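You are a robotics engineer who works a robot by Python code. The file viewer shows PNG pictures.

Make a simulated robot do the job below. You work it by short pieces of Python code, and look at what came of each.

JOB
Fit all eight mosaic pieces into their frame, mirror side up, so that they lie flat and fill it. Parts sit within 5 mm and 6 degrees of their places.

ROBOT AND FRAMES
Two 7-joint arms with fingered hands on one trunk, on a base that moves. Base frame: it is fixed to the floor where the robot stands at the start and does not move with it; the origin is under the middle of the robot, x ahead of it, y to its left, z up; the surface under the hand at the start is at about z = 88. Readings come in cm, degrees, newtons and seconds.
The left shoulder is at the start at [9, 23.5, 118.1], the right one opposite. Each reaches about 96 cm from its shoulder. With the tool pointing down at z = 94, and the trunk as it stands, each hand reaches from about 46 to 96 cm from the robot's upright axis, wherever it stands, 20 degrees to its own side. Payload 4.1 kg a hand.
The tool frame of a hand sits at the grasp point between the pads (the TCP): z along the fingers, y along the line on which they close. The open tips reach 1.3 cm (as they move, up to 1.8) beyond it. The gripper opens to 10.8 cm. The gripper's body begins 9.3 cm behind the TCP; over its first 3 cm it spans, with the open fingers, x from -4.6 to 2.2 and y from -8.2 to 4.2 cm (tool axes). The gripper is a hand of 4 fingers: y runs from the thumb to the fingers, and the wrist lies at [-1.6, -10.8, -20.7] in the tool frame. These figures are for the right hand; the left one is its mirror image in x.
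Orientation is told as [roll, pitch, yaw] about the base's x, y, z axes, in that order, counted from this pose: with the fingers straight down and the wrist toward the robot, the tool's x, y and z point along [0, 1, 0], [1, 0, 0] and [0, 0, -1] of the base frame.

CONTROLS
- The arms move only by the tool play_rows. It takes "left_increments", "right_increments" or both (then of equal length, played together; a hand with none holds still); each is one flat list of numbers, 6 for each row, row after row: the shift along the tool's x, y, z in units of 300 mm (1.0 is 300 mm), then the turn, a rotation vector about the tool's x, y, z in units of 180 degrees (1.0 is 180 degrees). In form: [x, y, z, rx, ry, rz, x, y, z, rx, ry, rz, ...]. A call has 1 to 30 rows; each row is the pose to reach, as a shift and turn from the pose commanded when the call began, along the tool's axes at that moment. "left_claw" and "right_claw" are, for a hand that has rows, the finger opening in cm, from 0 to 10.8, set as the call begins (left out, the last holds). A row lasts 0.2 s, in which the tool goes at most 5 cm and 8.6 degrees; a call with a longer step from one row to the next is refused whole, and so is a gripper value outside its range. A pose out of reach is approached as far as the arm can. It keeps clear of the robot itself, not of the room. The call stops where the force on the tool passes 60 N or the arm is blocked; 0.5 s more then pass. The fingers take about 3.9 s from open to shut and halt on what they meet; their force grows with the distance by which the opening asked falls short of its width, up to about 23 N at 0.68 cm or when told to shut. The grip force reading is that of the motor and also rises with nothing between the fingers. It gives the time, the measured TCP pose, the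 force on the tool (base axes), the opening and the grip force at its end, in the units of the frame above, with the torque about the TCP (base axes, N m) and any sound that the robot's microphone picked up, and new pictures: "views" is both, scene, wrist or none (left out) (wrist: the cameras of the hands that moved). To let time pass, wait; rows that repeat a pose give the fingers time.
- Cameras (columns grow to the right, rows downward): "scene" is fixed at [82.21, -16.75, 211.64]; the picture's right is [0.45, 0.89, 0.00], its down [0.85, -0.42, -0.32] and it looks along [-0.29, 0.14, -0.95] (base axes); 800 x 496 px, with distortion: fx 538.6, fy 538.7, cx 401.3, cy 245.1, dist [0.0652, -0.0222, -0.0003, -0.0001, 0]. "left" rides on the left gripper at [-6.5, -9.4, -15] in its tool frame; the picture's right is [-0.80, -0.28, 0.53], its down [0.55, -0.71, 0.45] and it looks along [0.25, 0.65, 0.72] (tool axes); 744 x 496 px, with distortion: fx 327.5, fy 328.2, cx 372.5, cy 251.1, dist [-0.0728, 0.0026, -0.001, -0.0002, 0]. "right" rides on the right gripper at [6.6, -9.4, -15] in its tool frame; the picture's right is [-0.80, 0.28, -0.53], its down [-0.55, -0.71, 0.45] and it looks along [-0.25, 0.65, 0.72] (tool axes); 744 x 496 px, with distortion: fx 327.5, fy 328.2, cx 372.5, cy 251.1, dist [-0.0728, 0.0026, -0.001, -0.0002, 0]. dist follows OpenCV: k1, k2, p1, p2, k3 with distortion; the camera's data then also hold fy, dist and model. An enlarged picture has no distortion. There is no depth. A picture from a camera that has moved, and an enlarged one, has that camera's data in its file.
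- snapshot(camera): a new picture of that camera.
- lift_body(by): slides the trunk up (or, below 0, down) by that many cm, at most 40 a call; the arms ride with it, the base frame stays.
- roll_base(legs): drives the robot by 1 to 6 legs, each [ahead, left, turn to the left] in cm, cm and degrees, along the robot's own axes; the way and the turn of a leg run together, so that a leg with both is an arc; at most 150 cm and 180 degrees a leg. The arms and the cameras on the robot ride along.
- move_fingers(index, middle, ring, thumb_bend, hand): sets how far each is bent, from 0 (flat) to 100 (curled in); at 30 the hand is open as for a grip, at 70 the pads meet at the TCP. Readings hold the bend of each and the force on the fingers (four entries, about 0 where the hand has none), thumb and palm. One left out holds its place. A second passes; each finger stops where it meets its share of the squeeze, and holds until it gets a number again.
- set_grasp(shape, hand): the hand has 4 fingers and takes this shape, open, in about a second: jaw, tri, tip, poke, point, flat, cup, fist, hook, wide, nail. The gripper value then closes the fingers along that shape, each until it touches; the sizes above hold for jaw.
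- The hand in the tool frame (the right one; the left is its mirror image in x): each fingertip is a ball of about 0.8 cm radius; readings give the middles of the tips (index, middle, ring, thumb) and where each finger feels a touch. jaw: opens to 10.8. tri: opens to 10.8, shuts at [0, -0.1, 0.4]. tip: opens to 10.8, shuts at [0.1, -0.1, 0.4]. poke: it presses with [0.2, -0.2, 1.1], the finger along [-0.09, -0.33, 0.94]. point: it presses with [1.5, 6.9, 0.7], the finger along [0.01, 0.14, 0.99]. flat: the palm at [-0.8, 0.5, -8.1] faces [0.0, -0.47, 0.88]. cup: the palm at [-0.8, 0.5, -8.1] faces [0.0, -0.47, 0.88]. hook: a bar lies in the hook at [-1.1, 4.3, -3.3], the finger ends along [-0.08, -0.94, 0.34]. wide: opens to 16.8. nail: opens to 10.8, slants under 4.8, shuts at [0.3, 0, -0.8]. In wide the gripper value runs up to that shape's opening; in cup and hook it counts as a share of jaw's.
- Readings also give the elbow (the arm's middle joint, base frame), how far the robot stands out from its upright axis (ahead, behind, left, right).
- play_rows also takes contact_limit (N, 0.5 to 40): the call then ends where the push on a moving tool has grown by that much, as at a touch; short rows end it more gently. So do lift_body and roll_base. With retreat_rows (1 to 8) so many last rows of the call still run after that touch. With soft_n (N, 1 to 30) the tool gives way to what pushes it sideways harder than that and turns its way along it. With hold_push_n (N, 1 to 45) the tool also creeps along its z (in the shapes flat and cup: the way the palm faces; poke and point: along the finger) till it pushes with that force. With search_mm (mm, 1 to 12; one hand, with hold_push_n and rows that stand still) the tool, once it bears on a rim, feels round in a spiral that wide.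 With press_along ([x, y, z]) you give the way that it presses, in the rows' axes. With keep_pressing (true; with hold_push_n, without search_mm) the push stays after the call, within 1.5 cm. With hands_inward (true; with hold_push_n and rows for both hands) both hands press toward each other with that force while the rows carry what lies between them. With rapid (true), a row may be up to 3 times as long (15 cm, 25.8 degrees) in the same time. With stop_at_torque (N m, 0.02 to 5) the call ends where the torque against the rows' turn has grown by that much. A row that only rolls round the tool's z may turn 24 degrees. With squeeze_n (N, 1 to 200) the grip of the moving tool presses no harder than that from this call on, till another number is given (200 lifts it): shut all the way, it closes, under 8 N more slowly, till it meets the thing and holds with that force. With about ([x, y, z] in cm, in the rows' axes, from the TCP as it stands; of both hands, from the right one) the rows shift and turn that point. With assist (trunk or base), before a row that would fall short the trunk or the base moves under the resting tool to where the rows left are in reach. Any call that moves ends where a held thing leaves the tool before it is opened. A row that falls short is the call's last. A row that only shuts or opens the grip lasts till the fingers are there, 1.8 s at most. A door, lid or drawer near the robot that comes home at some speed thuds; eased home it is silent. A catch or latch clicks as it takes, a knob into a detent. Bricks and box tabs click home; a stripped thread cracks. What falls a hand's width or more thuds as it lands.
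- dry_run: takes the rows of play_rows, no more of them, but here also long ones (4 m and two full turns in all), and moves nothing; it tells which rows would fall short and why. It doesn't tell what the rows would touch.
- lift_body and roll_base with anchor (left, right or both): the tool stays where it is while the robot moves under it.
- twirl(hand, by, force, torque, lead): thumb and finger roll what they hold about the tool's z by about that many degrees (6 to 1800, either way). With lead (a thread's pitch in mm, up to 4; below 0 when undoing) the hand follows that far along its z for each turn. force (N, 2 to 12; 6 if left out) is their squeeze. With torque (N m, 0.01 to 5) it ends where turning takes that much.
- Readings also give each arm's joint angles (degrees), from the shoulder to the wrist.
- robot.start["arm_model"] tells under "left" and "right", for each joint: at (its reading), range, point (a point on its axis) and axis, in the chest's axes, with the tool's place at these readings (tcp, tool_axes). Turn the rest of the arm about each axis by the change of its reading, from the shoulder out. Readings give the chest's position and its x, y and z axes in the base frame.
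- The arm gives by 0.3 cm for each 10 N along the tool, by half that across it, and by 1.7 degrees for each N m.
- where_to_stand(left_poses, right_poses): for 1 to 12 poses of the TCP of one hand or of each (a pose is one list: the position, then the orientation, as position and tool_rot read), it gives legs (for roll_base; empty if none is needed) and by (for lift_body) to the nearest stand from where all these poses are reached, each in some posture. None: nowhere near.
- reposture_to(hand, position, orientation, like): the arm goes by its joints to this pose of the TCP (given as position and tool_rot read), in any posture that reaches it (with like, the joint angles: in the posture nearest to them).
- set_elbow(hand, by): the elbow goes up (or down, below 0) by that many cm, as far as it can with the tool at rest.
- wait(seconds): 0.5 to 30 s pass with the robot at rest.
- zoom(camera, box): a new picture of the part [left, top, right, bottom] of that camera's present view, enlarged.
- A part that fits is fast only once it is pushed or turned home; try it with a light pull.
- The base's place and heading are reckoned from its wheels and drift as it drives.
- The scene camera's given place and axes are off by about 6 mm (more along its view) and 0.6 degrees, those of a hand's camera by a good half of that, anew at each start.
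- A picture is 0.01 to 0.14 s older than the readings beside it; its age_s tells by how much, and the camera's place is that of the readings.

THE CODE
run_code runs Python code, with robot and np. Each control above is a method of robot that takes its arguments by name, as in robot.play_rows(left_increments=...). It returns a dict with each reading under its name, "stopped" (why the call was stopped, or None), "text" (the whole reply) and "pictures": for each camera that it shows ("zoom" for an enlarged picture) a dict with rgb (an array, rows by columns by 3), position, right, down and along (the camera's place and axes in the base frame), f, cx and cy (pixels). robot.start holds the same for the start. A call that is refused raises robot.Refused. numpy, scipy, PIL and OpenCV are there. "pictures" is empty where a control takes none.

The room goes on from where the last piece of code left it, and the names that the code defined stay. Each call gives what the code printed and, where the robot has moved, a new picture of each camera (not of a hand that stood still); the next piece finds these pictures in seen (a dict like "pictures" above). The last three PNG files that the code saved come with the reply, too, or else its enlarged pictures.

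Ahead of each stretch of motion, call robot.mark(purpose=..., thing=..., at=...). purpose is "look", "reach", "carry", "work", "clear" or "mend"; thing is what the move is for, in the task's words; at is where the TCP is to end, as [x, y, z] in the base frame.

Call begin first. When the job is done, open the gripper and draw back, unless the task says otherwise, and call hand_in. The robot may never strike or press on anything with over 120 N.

Request:
begin()

```text
The code runs in /workdir/runs/start0.
time: 0.0
left_position: [63.36, 22.96, 119.03]
left_tool_rot: [0.0, 0.0, 0.1]
left_force: [-0.2, 0.7, 0.3]
left_torque: [-0.01, 0.01, -0.01]
left_finger_gap: 10.77
left_grasp_force: 0.0
left_shape: jaw
left_bend: [30.0, 30.0, 30.0, 30.0]
left_finger forces: [0.0, 0.0, 0.0, 0.0, 0.0, 0.1]
left_fingertips: [[-0.89, 6.13, 0.38], [1.01, 6.24, 0.4], [2.75, 6.25, 0.04], [0.68, -6.13, 0.21]]
left_joint angles: [68.6, 50.6, -23.2, 116.9, 62.0, -115.4, 57.7]
left_elbow: [40.31, 45.32, 115.07]
right_position: [55.96, -25.2, 116.78]
right_tool_rot: [0.0, 0.1, 0.0]
right_force: [-0.1, 0.1, -0.6]
right_torque: [-0.03, 0.05, 0.01]
right_finger_gap: 10.8
right_grasp_force: 0.1
right_shape: jaw
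right_bend: [30.0, 30.0, 30.0, 30.0]
right_finger forces: [0.0, 0.1, 0.1, 0.1, 0.0, 0.0]
right_fingertips: [[0.94, 6.16, 0.44], [-1.0, 6.21, 0.45], [-2.71, 6.16, -0.01], [-0.62, -6.05, 0.3]]
right_joint angles: [61.7, 59.5, -18.5, 132.3, 71.2, -115.2, 66.4]
right_elbow: [36.01, -50.69, 114.88]
trunk travel left (down, up): [-67.4, 26.6]
robot x, y, heading: [0.3, -0.09, -0.2]
stands out: [71.6, 28.9, 53.5, 58.9]
chest position: [0.49, 0.04, 116.74]
chest axes: [[1.0, 0.0, -0.0042], [0.0, 1.0, 0.0002], [0.0042, -0.0002, 1.0]]
at 0 s; pictures: scene, right, left
```

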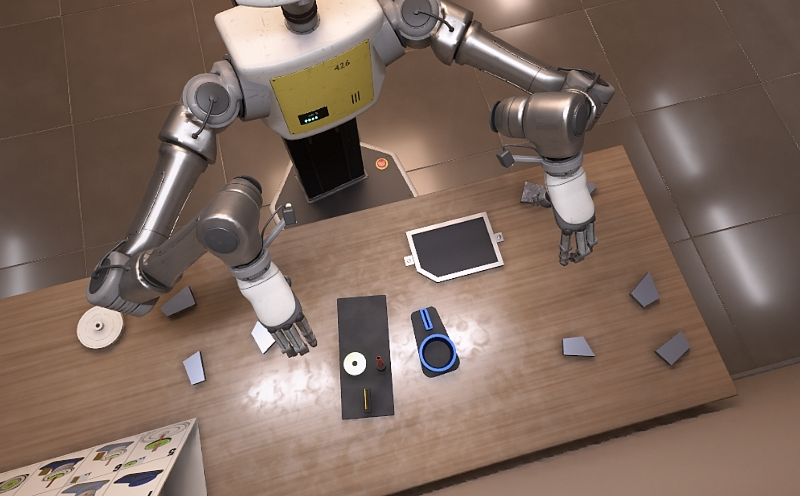

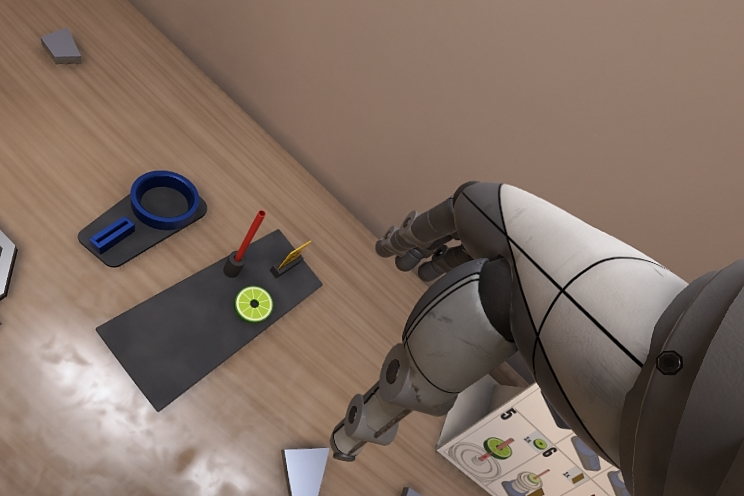

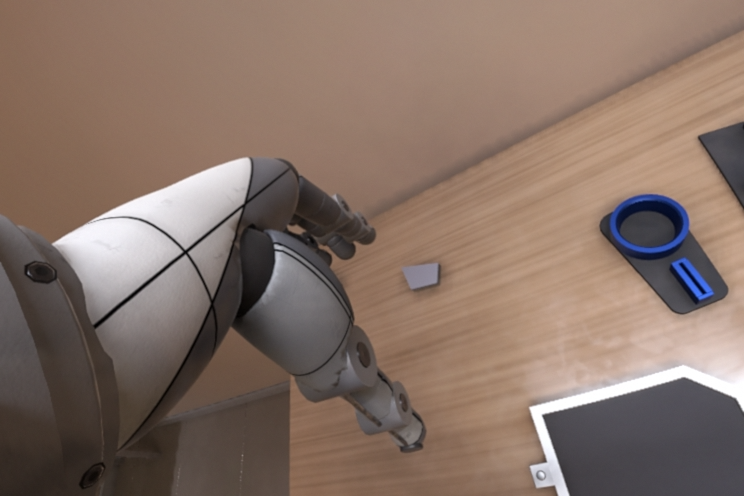

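```python
from PIL import Image
import cv2, json
print(robot.start.keys())
print({k:(v if k!='rgb' else v.shape) for k,v in robot.start['pictures']['scene'].items()})
z=robot.zoom(camera='scene',box=[390,190,520,300])
print({k:(v if k!='rgb' else v.shape) for k,v in z['pictures']['zoom'].items()})
Image.fromarray(z['pictures']['zoom']['rgb']).save('frame.png')
z2=robot.zoom(camera='scene',box=[500,150,630,240])
Image.fromarray(z2['pictures']['zoom']['rgb']).save('a.png')
z3=robot.zoom(camera='scene',box=[540,250,720,390])
Image.fromarray(z3['pictures']['zoom']['rgb']).save('b.png')
print(robot.start['arm_model'])
```

```text
dict_keys(['stopped', 'text', 'time', 'left_position', 'left_tool_rot', 'left_force', 'left_torque', 'left_finger_gap', 'left_grasp_force', 'left_shape', 'left_bend', 'left_finger forces', 'left_fingertips', 'left_joint angles', 'left_elbow', 'right_position', 'right_tool_rot', 'right_force', 'right_torque', 'right_finger_gap', 'right_grasp_force', 'right_shape', 'right_bend', 'right_finger forces', 'right_fingertips', 'right_joint angles', 'right_elbow', 'trunk travel left (down, up)', 'robot x, y, heading', 'stands out', 'chest position', 'chest axes', 'pictures', 'arm_model'])
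{'position': array([ 82.21, -16.75, 211.64]), 'right': array([0.4463, 0.8949, 0.    ]), 'down': array([ 0.8466, -0.4222, -0.324 ]), 'along': array([-0.2899,  0.1446, -0.9461]), 'f': 538.6, 'cx': 401.3, 'cy': 245.1, 'fy': 538.7, 'dist': array([ 0.0652, -0.0222, -0.0003, -0.0001,  0.    ]), 'model': 'radial', 'age_s': 0.09, 'rgb': (496, 800, 3)}
{'position': array([ 82.21, -16.75, 211.64]), 'right': array([0.4463, 0.8949, 0.    ]), 'down': array([ 0.8466, -0.4222, -0.324 ]), 'along': array([-0.2899,  0.1446, -0.9461]), 'f': 2445.8, 'cx': 156.9, 'cy': 249.9, 'age_s': 0.09, 'rgb': (499, 800, 3)}
{'left': {'at': [68.63, 50.57, -23.22, 116.9, 62.01, -115.35, 57.7], 'range': [[-66.0, 170.0], [-23.0, 147.0], [-147.0, 147.0], [2.0, 144.0], [-164.0, 164.0], [-115.0, 115.0], [-172.0, 172.0]], 'point': [[6.51, 16.59, 0.05], [8.53, 23.54, 1.38], [17.46, 30.61, -0.05], [40.0, 45.4, -1.36], [44.27, 38.28, 5.91], [51.43, 24.63, 23.47], [54.77, 24.63, 19.1]], 'axis': [[0.0013, -0.9554, -0.2953], [0.3607, -0.275, 0.8912], [-0.7781, -0.6156, 0.1249], [0.3304, -0.5703, -0.7521], [-0.1244, 0.7636, -0.6337], [-0.6711, -0.5351, -0.5131], [-0.6072, -0.0003, 0.7945]], 'slides': [False, False, False, False, False, False, False], 'tcp': [62.4, 23.02, 2.85], 'tool_axes': [[-0.0009, 1.0, -0.0003], [1.0, 0.0009, 0.0068], [0.0068, -0.0003, -1.0]]}, 'right': {'at': [61.74, 59.48, -18.54, 132.32, 71.23, -115.2, 66.38], 'range': [[-66.0, 170.0], [-23.0, 147.0], [-147.0, 147.0], [2.0, 144.0], [-164.0, 164.0], [-115.0, 115.0], [-172.0, 172.0]], 'point': [[6.51, -16.54, 0.06], [8.42, -23.56, 1.17], [15.91, -32.13, -0.36], [35.39, -50.75, -1.92], [38.57, -42.79, 5.01], [43.99, -26.79, 21.17], [47.33, -26.8, 16.8]], 'axis': [[-0.0013, -0.9553, 0.2957], [-0.4699, -0.2605, -0.8434], [0.6522, -0.7464, -0.1329],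 [-0.4146, -0.4979, 0.7617], [0.0301, 0.8291, 0.5583], [0.7277, -0.4011, 0.5563], [0.6071, -0.0006, -0.7946]], 'slides': [False, False, False, False, False, False, False], 'tcp': [54.96, -25.18, 0.55], 'tool_axes': [[0.0008, 1.0, -0.0002], [1.0, -0.0007, 0.0067], [0.0067, -0.0002, -1.0]]}}
at 0 s; pictures: frame.png, a.png, b.png
```

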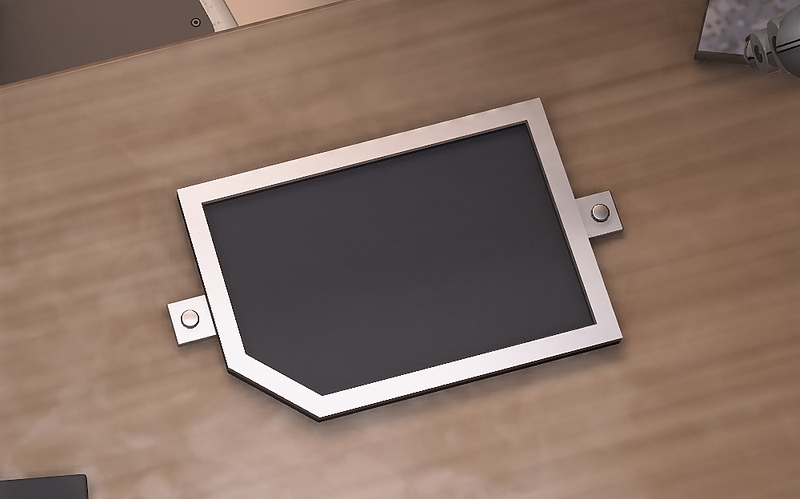

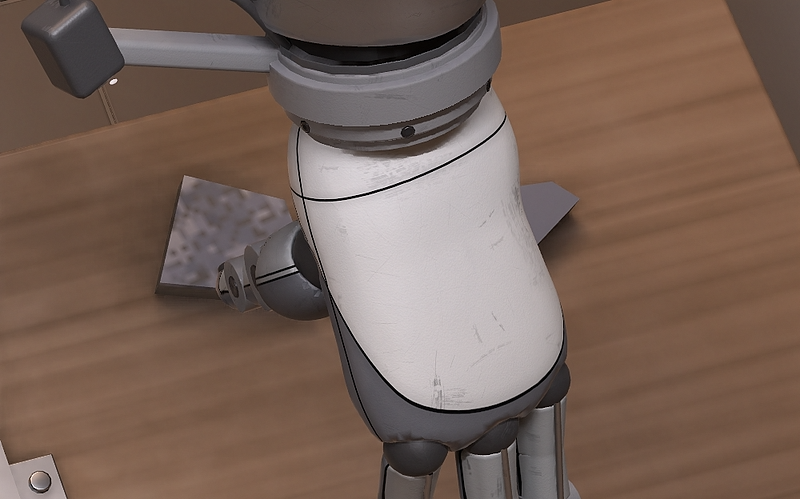

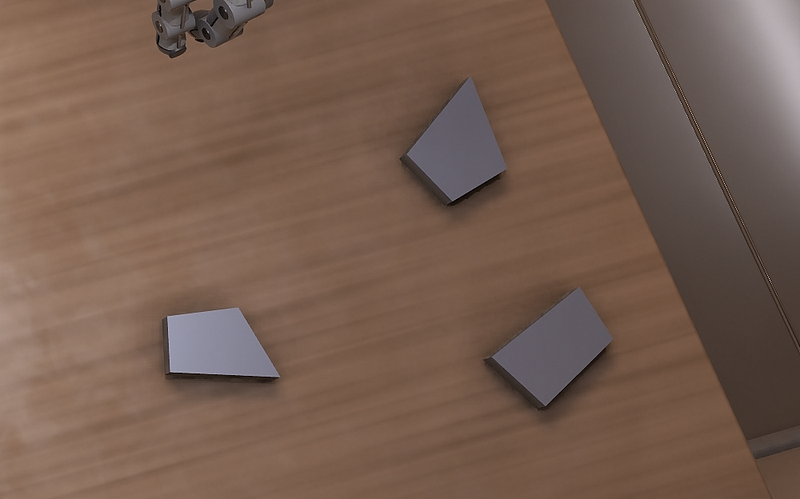

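```python
def zm(box,name,cam='scene'):
    z=robot.zoom(camera=cam,box=box)['pictures']['zoom']
    Image.fromarray(z['rgb']).save(name+'.png')
    return z
za=zm([140,270,310,400],'a')
zb=zm([0,250,400,496],'b')
zc=zm([505,170,565,215],'c')
```

```text
at 0 s; pictures: a.png, b.png, c.png
```

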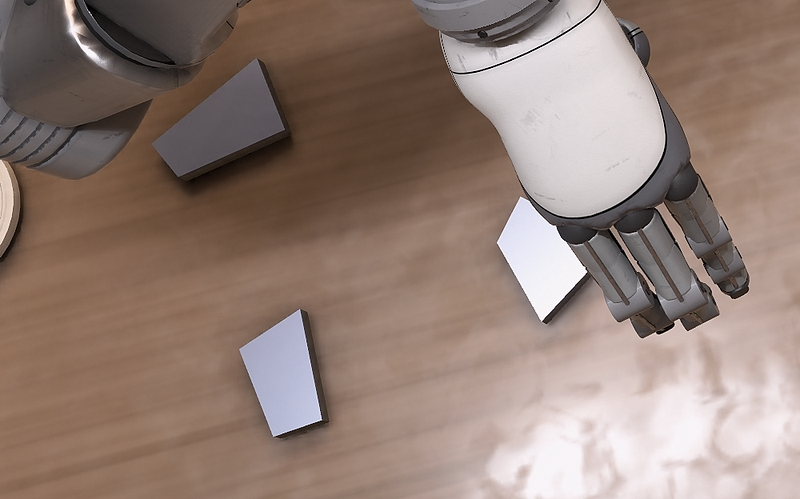

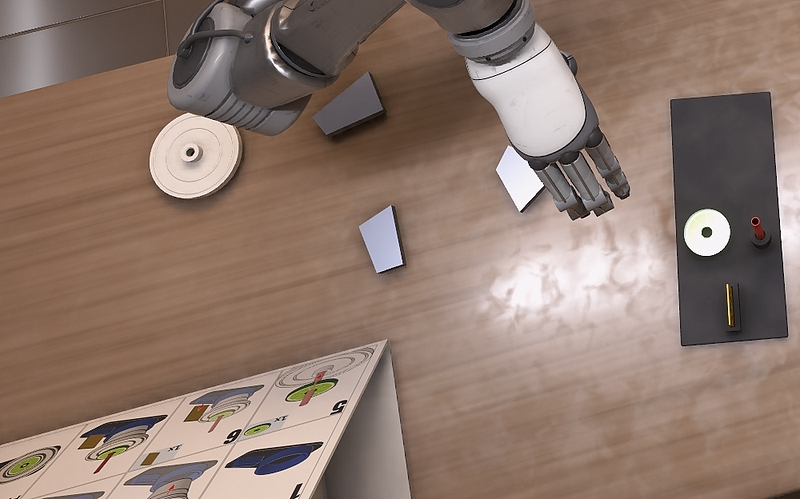

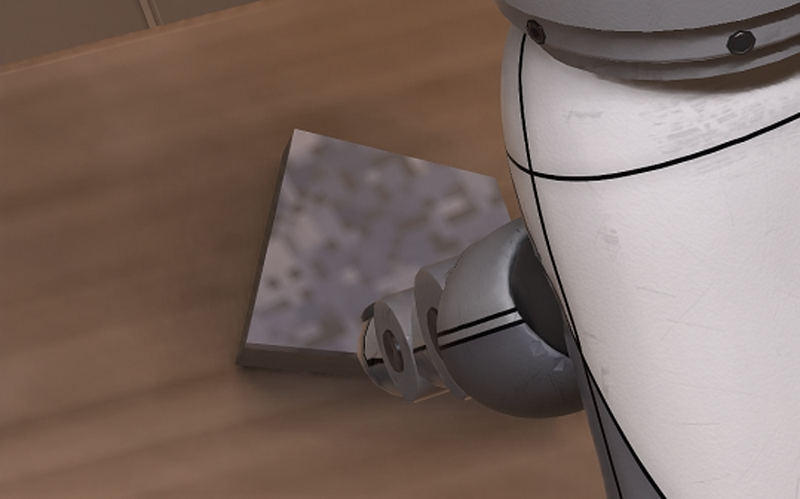

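```python
from scipy.spatial.transform import Rotation as Rot
def ray(p,uv):
    uv=np.atleast_2d(np.array(uv,float))
    fx=p['f']; fy=p.get('fy',fx)
    if 'dist' in p and p['dist'] is not None:
        K=np.array([[fx,0,p['cx']],[0,fy,p['cy']],[0,0,1]])
        n=cv2.undistortPointsIter(uv.reshape(-1,1,2),K,np.array(p['dist'],float),None,None,(3,100,1e-9)).reshape(-1,2)
    else:
        n=np.c_[(uv[:,0]-p['cx'])/fx,(uv[:,1]-p['cy'])/fy]
    return n[:,:1]*np.array(p['right'])+n[:,1:]*np.array(p['down'])+np.array(p['along'])
def onz(p,uv,z):
    d=ray(p,uv); o=np.array(p['position'])
    return o+d*((z-o[2])/d[:,2:3])
def proj(p,X):
    X=np.atleast_2d(np.array(X,float))-np.array(p['position'])
    Rm=np.array([p['right'],p['down'],p['along']]); c=X@Rm.T
    x=c[:,0]/c[:,2]; y=c[:,1]/c[:,2]
    if 'dist' in p and p['dist'] is not None:
        k1,k2,p1,p2,k3=p['dist']; r2=x*x+y*y; s=1+k1*r2+k2*r2**2+k3*r2**3
        x,y=x*s+2*p1*x*y+p2*(r2+2*x*x), y*s+p1*(r2+2*y*y)+2*p2*x*y
    return np.c_[p['f']*x+p['cx'],p.get('fy',p['f'])*y+p['cy']]
def ortho(p,x0,x1,y0,y1,z,res=0.05):
    # up = +x, right = -y
    xs=np.arange(x1,x0,-res); ys=np.arange(y1,y0,-res)
    Y,X=np.meshgrid(ys,xs)
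    uv=proj(p,np.c_[X.ravel(),Y.ravel(),np.full(X.size,z)]).astype(np.float32)
    return cv2.remap(p['rgb'],uv[:,0].reshape(X.shape),uv[:,1].reshape(X.shape),cv2.INTER_CUBIC)
S0=robot.start['pictures']['scene'];L0=robot.start['pictures']['left'];R0=robot.start['pictures']['right']
cent={'A':(179,302),'B':(194,367),'C':(263,337),'D':(535,194),'E':(585,190),'F':(577,347),'G':(645,291),'H':(673,349),'fr':(454,247)}
Z0={}
for k,c in cent.items():
    print(k,onz(S0,c,89).round(1))
    Z0[k]=robot.zoom(camera='scene',box=[c[0]-64,c[1]-40,c[0]+64,c[1]+40])['pictures']['zoom']
print(Z0['A']['f'],Z0['A']['rgb'].shape)
Image.fromarray(ortho(S0,20,110,-80,70,88,0.125)).save('a.png')
Image.fromarray(ortho(L0,20,110,-80,70,88,0.125)).save('b.png')
Image.fromarray(ortho(R0,20,110,-80,70,88,0.125)).save('c.png')
```

```text
A [[ 34.2 -49.9  89. ]]
B [[ 49.7 -51.7  89. ]]
C [[ 50.3 -35.8  89. ]]
D [[47.4 37.6 89. ]]
E [[52.  49.1 89. ]]
F [[83.8 26.5 89. ]]
G [[79.8 47.4 89. ]]
H [[93.4 45.2 89. ]]
fr [[50.7 13.1 89. ]]
3379.2 (499, 800, 3)
at 0 s; pictures: a.png, b.png, c.png
```

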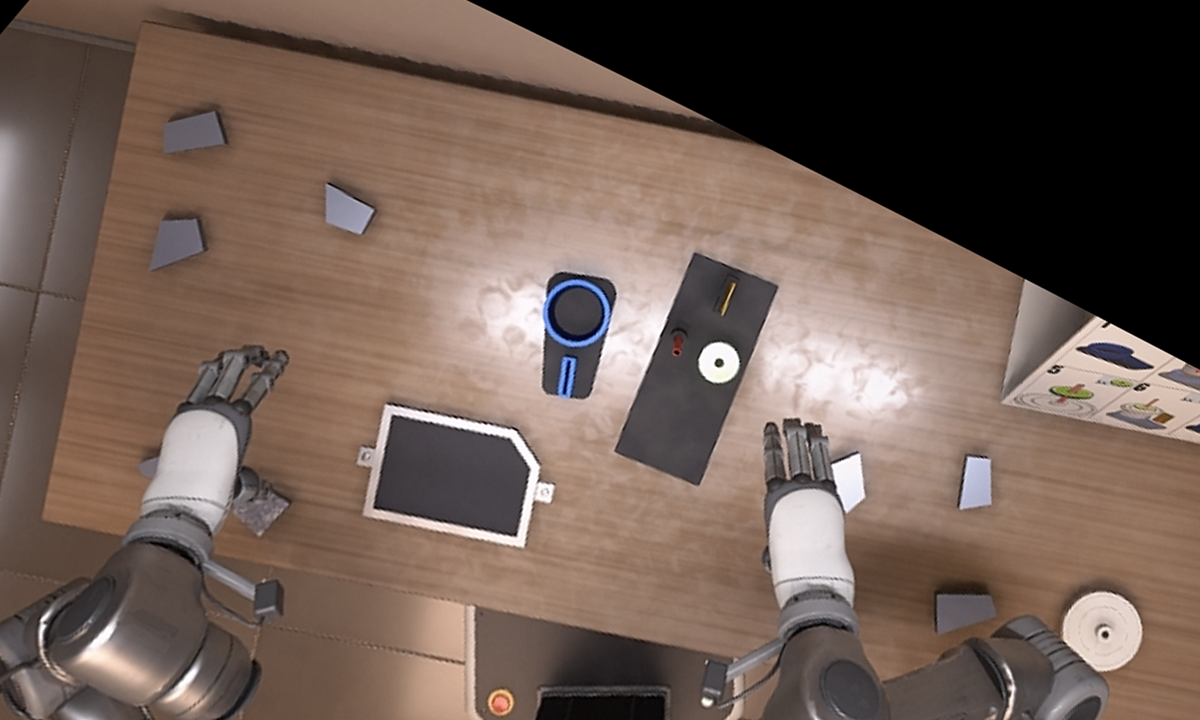

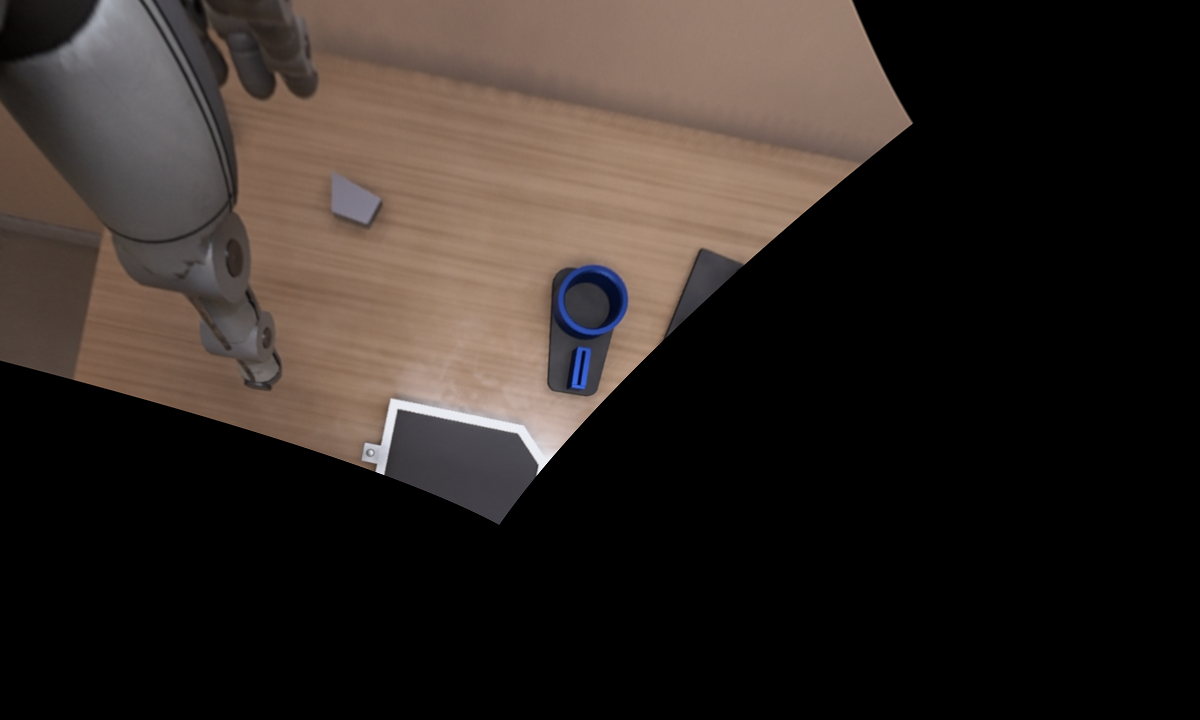

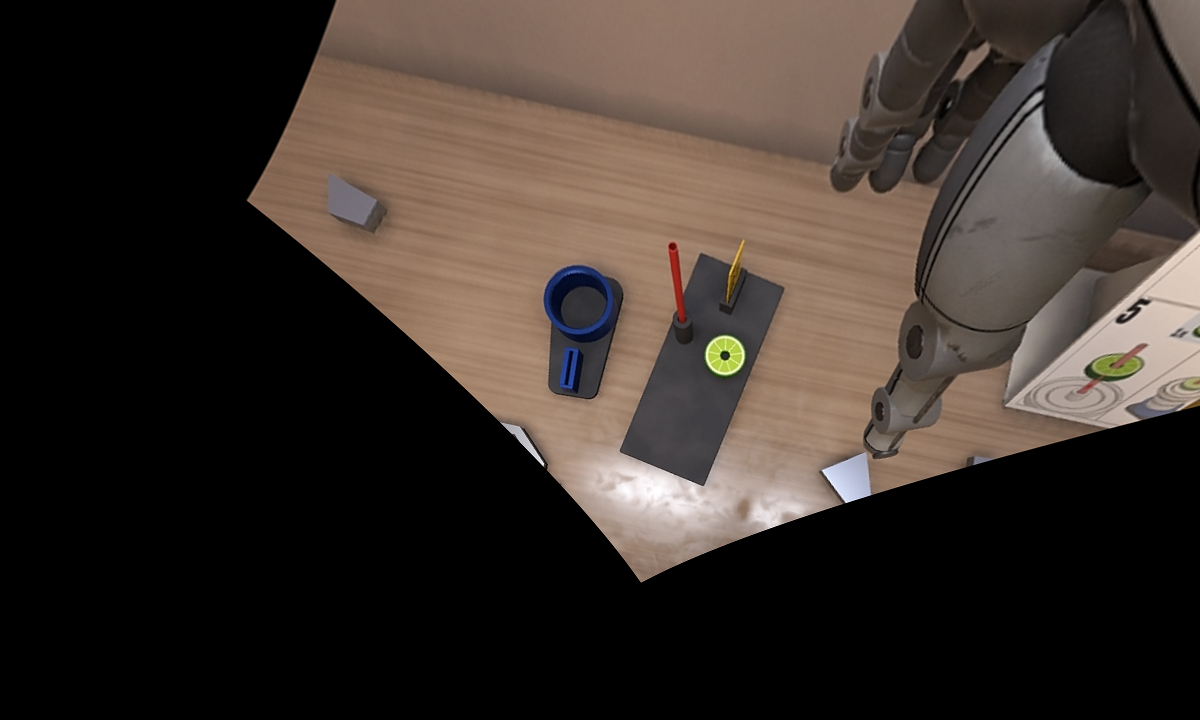

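```python
def crop(k,w=150):
    im=Z0[k]['rgb']; h,W=im.shape[:2]
    c=im[250-w:250+w,400-w:400+w]
    return cv2.resize(c,None,fx=2,fy=2,interpolation=cv2.INTER_CUBIC)
Image.fromarray(np.vstack([np.hstack([crop('A'),crop('B')]),np.hstack([crop('C'),crop('D')])])).save('a.png')
Image.fromarray(np.vstack([np.hstack([crop('E'),crop('F')]),np.hstack([crop('G'),crop('H')])])).save('b.png')
Image.fromarray(cv2.resize(Z0['fr']['rgb'],None,fx=2,fy=2,interpolation=cv2.INTER_CUBIC)).save('c.png')
```

```text
at 0 s; pictures: a.png, b.png, c.png
```

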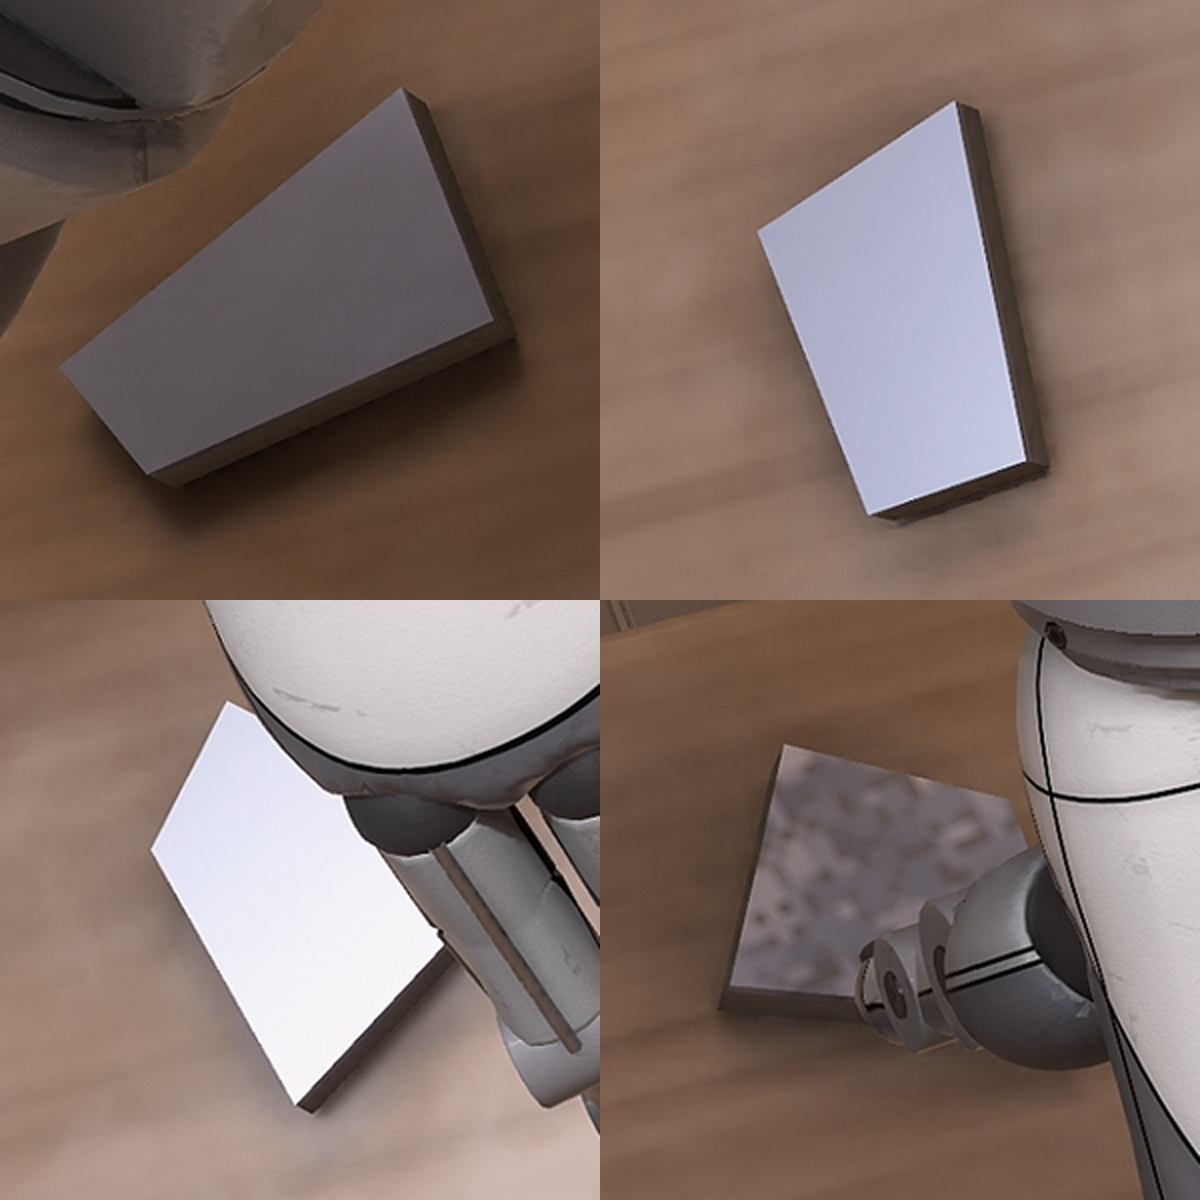

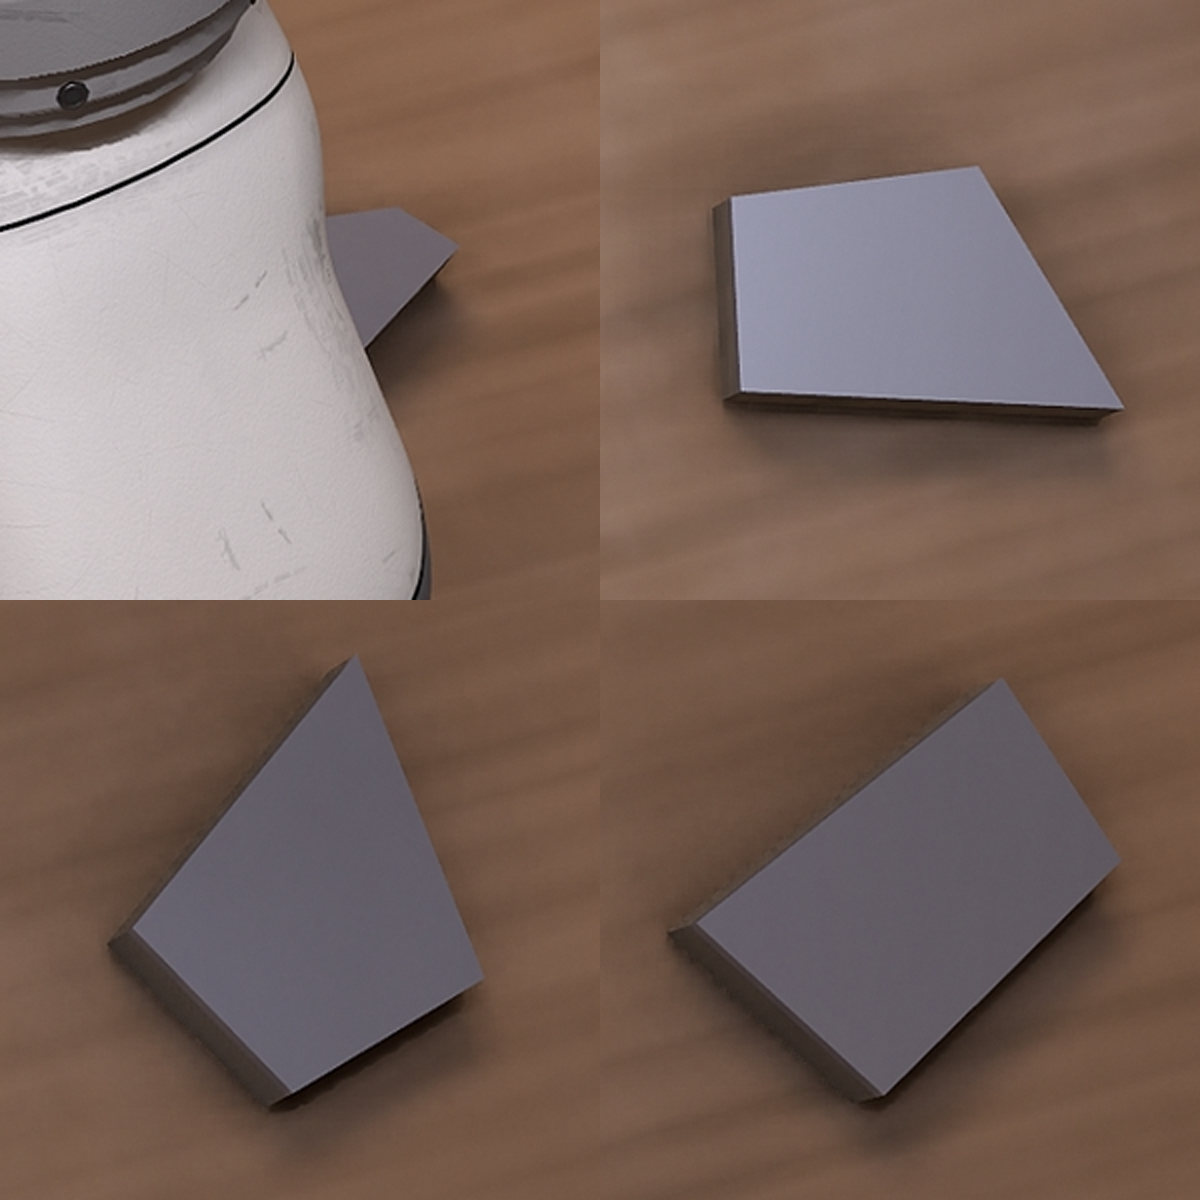

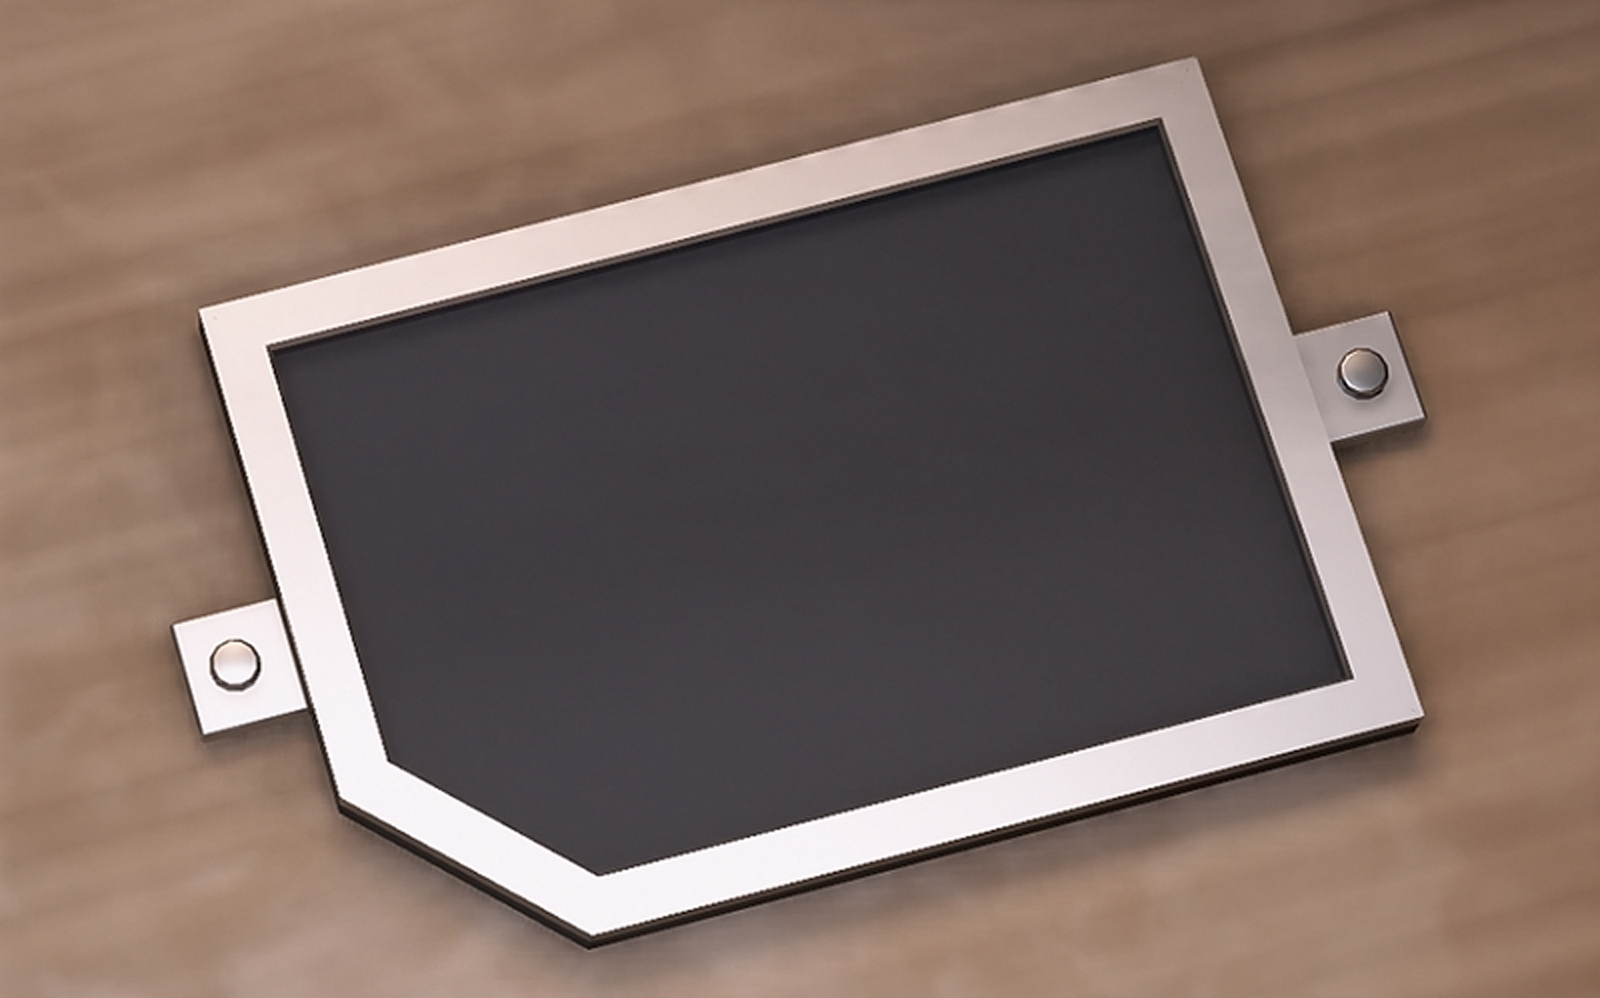

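```python
np.set_printoptions(precision=2,suppress=True,linewidth=160)
def c2o(pts): 
    pts=np.array(pts,float)%600
    return (pts+0.5)/2-0.5+np.array([250,100])
px={'A':[(404,87),(493,320),(147,474),(60,368)],'B':[(956,100),(1026,460),(869,515),(758,233)],
'C':[(227,701),(262,718),(445,943),(297,1104),(151,850)],'D':[(785,744),(1009,799),(1028,845),(853,996),(729,986)],
'E':[(328,216),(397,207),(459,245),(367,347)],
'F':[(732,197),(977,166),(1123,408),(741,390)],'G':[(356,654),(485,977),(291,1092),(133,928)],'H':[(1002,678),(1122,859),(883,1095),(698,921)]}
def area(P): P=np.array(P); return 0.5*np.sum(P[:,0]*np.roll(P[:,1],-1)-P[:,1]*np.roll(P[:,0],-1))
def desc(P):
    P=np.array(P)[:,:2]; e=np.roll(P,-1,0)-P; L=np.linalg.norm(e,axis=1); a=np.degrees(np.arctan2(e[:,1],e[:,0]))
    ang=180-((a-np.roll(a,1))%360)
    return f"len {L} ang {ang.round(1)} dir {a.round(1)} area {area(P):.2f}"
P0={}
for k in px:
    P=onz(Z0[k],c2o(px[k]),89.2)[::-1,:2]; P0[k]=P
    print(k,P.tolist().__len__(),desc(P)); print(P.round(2).tolist())
fr=onz(Z0['fr'],(np.array([(267,346),(1161,118),(1354,679),(598,875),(388,760)])+0.5)/2-0.5,88.8)[::-1,:2]
print(fr,desc(fr))
fro=onz(Z0['fr'],(np.array([(199,310),(1196,57),(1424,715),(590,935),(338,797)])+0.5)/2-0.5,88.8)[::-1,:2]
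print(fro,desc(fro))
# thickness
def thick(p,top,bot,zb=88):
    B=onz(p,bot,zb)[0]
    hs=np.arange(0,3,0.01); e=[np.linalg.norm(proj(p,B+[0,0,h])[0]-np.array(top).ravel()) for h in hs]
    return hs[np.argmin(e)],min(e)
print(thick(Z0['A'],c2o([(493,320)]),c2o([(515,337)])),thick(Z0['B'],c2o([(1026,460)]),c2o([(1048,467)])),thick(Z0['G'],c2o([(133,928)]),c2o([(108,942)])),thick(Z0['H'],c2o([(698,921)]),c2o([(669,933)])),thick(Z0['D'],c2o([(729,986)]),c2o([(719,1008)])))
print(thick(Z0['fr'],np.array([590,935])/2,np.array([589,949])/2),thick(Z0['fr'],np.array([1424,715])/2,np.array([1416,731])/2),thick(Z0['fr'],np.array([1161,118])/2,np.array([1158,126])/2))
```

```text
A 4 len [2.73 6.64 4.96 7.78] ang [ 89.8 107.9  89.2  73.1] dir [ 17.   89.2 179.9 -73.2] area 27.06
[[33.62, -54.15], [36.22, -53.35], [36.32, -46.7], [31.36, -46.7]]
B 4 len [5.54 2.82 6.62 4.02] ang [98.  98.3 92.  71.7] dir [  1.4  83.1 171.1 -80.6] area 20.37
[[47.51, -53.45], [53.05, -53.31], [53.39, -50.51], [46.86, -49.48]]
C 5 len [5.49 3.78 5.5  0.74 2.97] ang [123.7  73.8  98.  156.9  87.6] dir [   7.1  113.2 -164.8 -141.7  -49.3] area 19.21
[[48.36, -37.8], [53.8, -37.13], [52.31, -33.66], [47.0, -35.1], [46.42, -35.56]]
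D 5 len [2.44 4.96 1.05 4.54 5.47] ang [ 79.2 133.8 114.9 121.7  90.5] dir [  58.5  104.7  169.7 -131.9  -42.4] area 20.36
[[47.55, 33.43], [48.83, 35.51], [47.57, 40.31], [46.54, 40.5], [43.51, 37.12]]
E 4 len [3.04 1.41 1.41 2.89] ang [ 52.3  83.  135.8  89. ] dir [ 110.3 -152.7 -108.5  -17.4] area 4.17
[[53.47, 49.52], [52.42, 52.38], [51.16, 51.73], [50.71, 50.39]]
F 4 len [6.84 4.85 4.54 3.47] ang [ 89.8  61.  109.2 100. ] dir [  60.8  179.8 -109.4  -29.4] area 22.23
[[83.88, 22.9], [87.22, 28.87], [82.37, 28.88], [80.86, 24.6]]
G 4 len [3.97 4.46 6.38 7.21] ang [ 98.3  99.7 105.7  56.2] dir [ 12.2  92.5 166.8 -69.4] area 27.83
[[78.85, 44.08], [82.73, 44.92], [82.53, 49.37], [76.32, 50.82]]
H 4 len [4.17 6.49 3.65 7.57] ang [ 82.6  92.6 103.7  81.1] dir [ 16.2 103.5 179.9 -81.2] area 27.16
[[92.09, 41.48], [96.1, 42.64], [94.58, 48.95], [90.94, 48.96]]
[[51.76  3.62]
 [55.55  6.14]
 [58.56 20.87]
 [46.84 23.23]
 [43.25  5.34]] len [ 4.55 15.04 11.96 18.25  8.68] ang [134.9 135.2  89.8  90.   90.1] dir [  33.6   78.4  168.6 -101.3  -11.5] area 212.50
[[51.99  2.43]
 [56.52  5.46]
 [59.78 21.71]
 [46.02 24.48]
 [42.    4.49]] len [ 5.45 16.58 14.04 20.39 10.2 ] ang [134.6 135.1  90.   90.   90.3] dir [  33.7   78.6  168.6 -101.4  -11.7] area 279.43
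(np.float64(1.24), np.float64(1.5174324236459582)) (np.float64(1.18), np.float64(0.6515952323280719)) (np.float64(1.16), np.float64(0.2994436358976658)) (np.float64(1.23), np.float64(1.4262298708755987)) (np.float64(1.08), np.float64(0.8021802657239266))
(np.float64(1.01), np.float64(1.2718665958216073)) (np.float64(1.02), np.float64(0.9661010401356924)) (np.float64(0.44), np.float64(0.15318651946630343))
at 0 s; pictures: none, as the robot has not moved
```

```python
zr1=zm([280,380,430,496],'a','right')
zr2=zm([360,190,480,300],'b','right')
zl1=zm([510,350,744,496],'c','left')
```

```text
at 0 s; pictures: a.png, b.png, c.png
```

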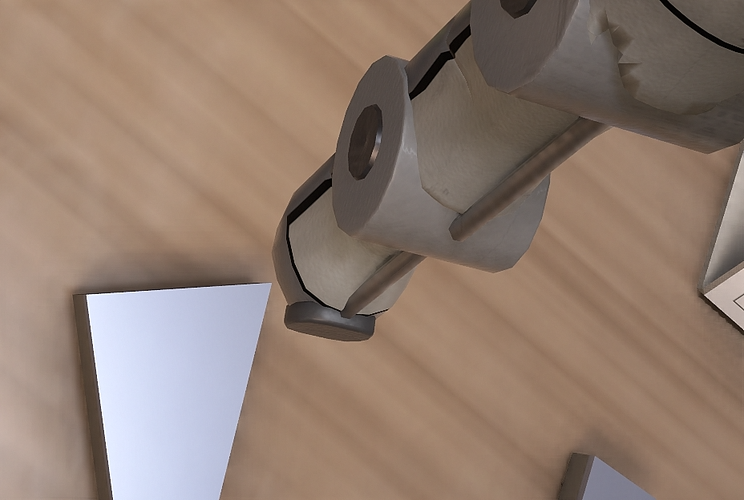

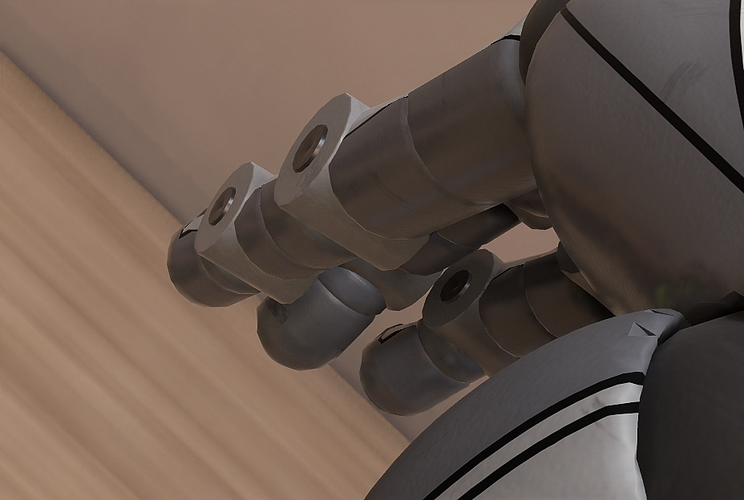

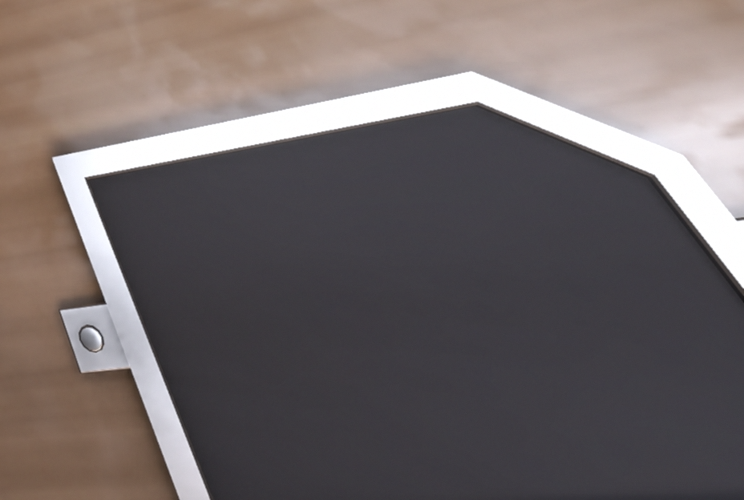

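```python
Q=onz(zr1,[(221,499),(271,283),(86,294),(112,499)],89.2)[:,:2];print(Q,desc(Q))
def inter(p1,p2,p3,p4):
    d1=p2-p1;d2=p4-p3;t=np.linalg.solve(np.c_[d1,-d2],p3-p1);return p1+t[0]*d1
C=P0['C'];d=(C[2]-C[1])/np.linalg.norm(C[2]-C[1])
PC=np.array([C[0],C[1],C[1]+d*np.linalg.norm(Q[2]-Q[1]),C[4]]);print('C',desc(PC))
D=P0['D'];PD=np.array([D[0],inter(D[0],D[1],D[2],D[3]),D[3],D[4]]);print('D',desc(PD))
print(thick(zl1,[653,174],[652,178],88.6),thick(zl1,[477,101],[477,105],88.6))
print(onz(zl1,[(653,174),(477,101),(85,177)],89))
```

```text
[[ 48.01 -38.41]
 [ 53.34 -37.75]
 [ 51.12 -32.31]
 [ 47.1  -35.28]] len [5.37 5.87 4.99 3.26] ang [ 99.1  74.8  75.7 110.3] dir [   7.   112.2 -143.5  -73.9] area 22.85
C len [5.49 5.87 6.35 2.97] ang [123.7  73.8  76.2  86.4] dir [   7.1  113.2 -142.9  -49.3] area 24.87
D len [7.27 4.89 4.54 5.47] ang [ 79.2  68.7 121.7  90.5] dir [  58.5  169.7 -131.9  -42.4] area 29.01
(np.float64(0.15), np.float64(3.6961864071820107)) (np.float64(0.31), np.float64(3.3827908242874893))
[[52.    3.01 89.  ]
 [55.81  5.51 89.  ]
 [58.82 20.21 89.  ]]
at 0 s; pictures: none, as the robot has not moved
```

```python
from scipy.ndimage import map_coordinates, gaussian_filter
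def fit_edge(im,a,b,w=2.5,t0=0.1,t1=0.9,sig=0.7):
    a=np.array(a,float);b=np.array(b,float);L=np.linalg.norm(b-a);d=(b-a)/L;n=np.array([-d[1],d[0]])
    ts=np.linspace(t0,t1,max(8,int(L*(t1-t0)/1.5)));ss=np.arange(-w,w+.01,0.1)
    pts=a+ts[:,None,None]*L*d+ss[None,:,None]*n
    g=0
    for c in range(3):
        f=lambda q:map_coordinates(im[:,:,c],[q[...,1],q[...,0]],order=1,mode='nearest')
        g=g+(f(pts+0.6*n)-f(pts-0.6*n))**2
    g=gaussian_filter(np.sqrt(g),(1.5,3),mode='nearest')
    s=ss[g.argmax(1)];ok=np.abs(s)<w-0.05
    if ok.sum()<4: return a,b,9
    for _ in range(4):
        co=np.polyfit(ts[ok],s[ok],1);r=s-np.polyval(co,ts);sd=max(0.1,1.5*np.median(np.abs(r[ok])));ok=np.abs(r)<2.5*sd
    return a+co[1]*n,b+(co[0]+co[1])*n,sd
def refine(p,P,z,w=2.5,rng=None,it=2):
    im=gaussian_filter(p['rgb'].astype(float),(0.6,0.6,0));n=len(P)
    uv=proj(p,np.c_[P,np.full(n,z)])
    for _ in range(it):
        E=[fit_edge(im,uv[i],uv[(i+1)%n],w,*(rng[i] if rng and i in rng else (0.1,0.9))) for i in range(n)]
        uv=np.array([inter(E[i-1][0],E[i-1][1],E[i][0],E[i][1]) for i in range(n)])
    return onz(p,uv,z)[:,:2],[round(e[2],2) for e in E]
PS={}
for k in 'ABFGH':
    PS[k],sd=refine(Z0[k],P0[k],89.2);print(k,desc(PS[k]),sd)
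PS['C']=PC;PS['D']=PD
FR,sd=refine(Z0['fr'],onz(Z0['fr'],proj(Z0['fr'],np.c_[fr,np.full(5,88.8)]),89)[:,:2],89.0,w=2);print(FR,desc(FR),sd)
def offs(P,g):
    n=len(P);e=np.roll(P,-1,0)-P;d=e/np.linalg.norm(e,axis=1)[:,None];N=np.c_[d[:,1],-d[:,0]]
    return np.array([inter(P[i-1]+g*N[i-1],P[i]+g*N[i-1],P[i]+g*N[i],P[(i+1)%n]+g*N[i]) for i in range(n)])
def R2(a): a=np.radians(a);return np.array([[np.cos(a),-np.sin(a)],[np.sin(a),np.cos(a)]])
def dirs(P): e=np.roll(P,-1,0)-P;return np.degrees(np.arctan2(e[:,1],e[:,0]))
def normals(P): e=np.roll(P,-1,0)-P;d=e/np.linalg.norm(e,axis=1)[:,None];return np.c_[d[:,1],-d[:,0]]
def sep(P,Q):
    N=normals(P);M=normals(Q)
    return max(((Q@N.T).min(0)-(P*N).sum(1)).max(),((P@M.T).min(0)-(Q*M).sum(1)).max())
def inside(P,F):
    N=normals(F);return ((F*N).sum(1)-(P@N.T).max(0)).min()
def contact(P,edges):
    tot=0;n=len(P)
    for i in range(n):
        a,b=P[i],P[(i+1)%n];L=np.linalg.norm(b-a);d=(b-a)/L;nn=np.array([d[1],-d[0]])
        for (c,e) in edges:
            dd=(e-c)/np.linalg.norm(e-c)
            if dd@d<0.9988: continue
            t0=max(0,(c-a)@d);t1=min(L,(e-a)@d)
            if t1>t0:
                m=a+d*(t0+t1)/2
                if abs((m-c)@np.array([dd[1],-dd[0]]))<0.25: tot+=t1-t0
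    return tot
def solve(PS,F,g=0.08,beam=150):
    G={k:offs(P,g) for k,P in PS.items()};F=offs(F,-g)
    fe=[(F[i],F[(i+1)%len(F)]) for i in range(len(F))]
    st=[(0,{})]
    for lev in range(len(G)):
        new={}
        for sc,pl in st:
            edges=fe+[(Q[(i+1)%len(Q)],Q[i]) for Q in pl.values() for i in range(len(Q))]
            V=np.vstack([F]+list(pl.values()))
            for (c,e) in edges:
                L=np.linalg.norm(e-c);d=(e-c)/L;a=np.degrees(np.arctan2(d[1],d[0]));nn=np.array([d[1],-d[0]])
                t=(V-c)@d;ts=np.unique(np.round(t[(np.abs((V-c)@nn)<0.25)&(t>-0.2)&(t<L+0.2)],1))
                for k,P in G.items():
                    if k in pl: continue
                    D_=dirs(P);n=len(P)
                    for i in range(n):
                        Pr=P@R2(a-D_[i]).T
                        for tt in ts:
                            for j in ([i] if tt<0.3 else [(i+1)%n] if tt>L-0.3 else [i,(i+1)%n]):
                                X=Pr-Pr[j]+c+tt*d
                                if inside(X,F)<-0.25 or any(sep(X,Q)<-0.25 for Q in pl.values()): continue
                                per=np.linalg.norm(np.roll(P,-1,0)-P,axis=1).sum()
                                s=sc+2*contact(X,edges)-per;p2=dict(pl);p2[k]=X
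                                key=tuple(sorted((kk,)+tuple(np.round(v[0]/0.7))+tuple(np.round(v[2]/0.7)) for kk,v in p2.items()))
                                if key not in new or new[key][0]<s:new[key]=(s,p2)
        st=sorted(new.values(),key=lambda x:-x[0])[:beam];print(lev,len(new),st[0][0] if st else None)
    return st
import time;t=time.time();st=solve(PS,FR,beam=40);print(time.time()-t)
def draw(pl,F,sc=30,c=None,extra=None):
    c=F.mean(0) if c is None else c;im=np.full((20*sc,26*sc,3),255,np.uint8)
    T=lambda P:np.round(np.c_[13*sc-(P[:,1]-c[1])*sc,10*sc-(P[:,0]-c[0])*sc]).astype(np.int32)
    cv2.polylines(im,[T(F)],True,(0,0,0),1,cv2.LINE_AA)
    for k,P in pl.items():
        cv2.polylines(im,[T(P)],True,(200,0,0),1,cv2.LINE_AA);cv2.putText(im,k,tuple(map(int,T(P.mean(0)[None])[0])),0,0.7,(0,0,200),2)
        for i in range(len(P)):
            m=(P[i]+P[(i+1)%len(P)])/2-0.45*normals(P)[i];cv2.putText(im,str(i),tuple(map(int,T(m[None])[0]+[-4,4])),0,0.4,(0,120,0),1)
    if extra: extra(im,T)
    return im
if st: Image.fromarray(np.hstack([draw(s[1],FR) for s in st[:2]])).save('a.png')
```

```text
A len [2.77 6.67 5.   7.75] ang [ 90.2 107.5  88.6  73.6] dir [  16.6   89.1 -179.5  -73.2] area 27.37 [0.1, 0.1, 0.1, 0.1]
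B len [5.57 2.84 6.64 4.  ] ang [97.9 98.5 91.5 72.1] dir [  1.2  82.8 171.2 -80.9] area 20.47 [0.1, 0.1, 0.1, 0.1]
F len [6.88 4.87 4.58 3.49] ang [ 90.   61.  109.4  99.7] dir [  60.9  179.9 -109.5  -29.1] area 22.51 [np.float64(0.13), 0.1, 0.1, 0.1]
G len [4.02 4.42 6.41 7.23] ang [ 98.   99.7 106.2  56.1] dir [ 12.5  92.8 166.6 -69.5] area 28.00 [0.1, 0.1, 0.1, 0.1]
H len [4.2  6.46 3.67 7.64] ang [ 81.8  93.5 104.3  80.5] dir [ 17.  103.6 179.3 -81.2] area 27.36 [0.1, 0.1, 0.1, 0.1]
[[51.82  3.56]
 [55.62  6.09]
 [58.59 20.82]
 [46.87 23.18]
 [43.28  5.29]] len [ 4.56 15.02 11.95 18.25  8.72] ang [135.  135.   90.   90.   90.1] dir [  33.6   78.6  168.6 -101.3  -11.4] area 212.80 [0.1, 0.1, 0.1, 0.1, 0.1]
0 158 1.157058218041474
1 5263 8.816365437986772
2 4720 12.283063273980005
3 3511 13.809447447209827
4 1742 23.33343420328407
5 489 32.50937568174352
6 34 40.835249986352395
16.02741765975952
at 0 s; pictures: a.png
```

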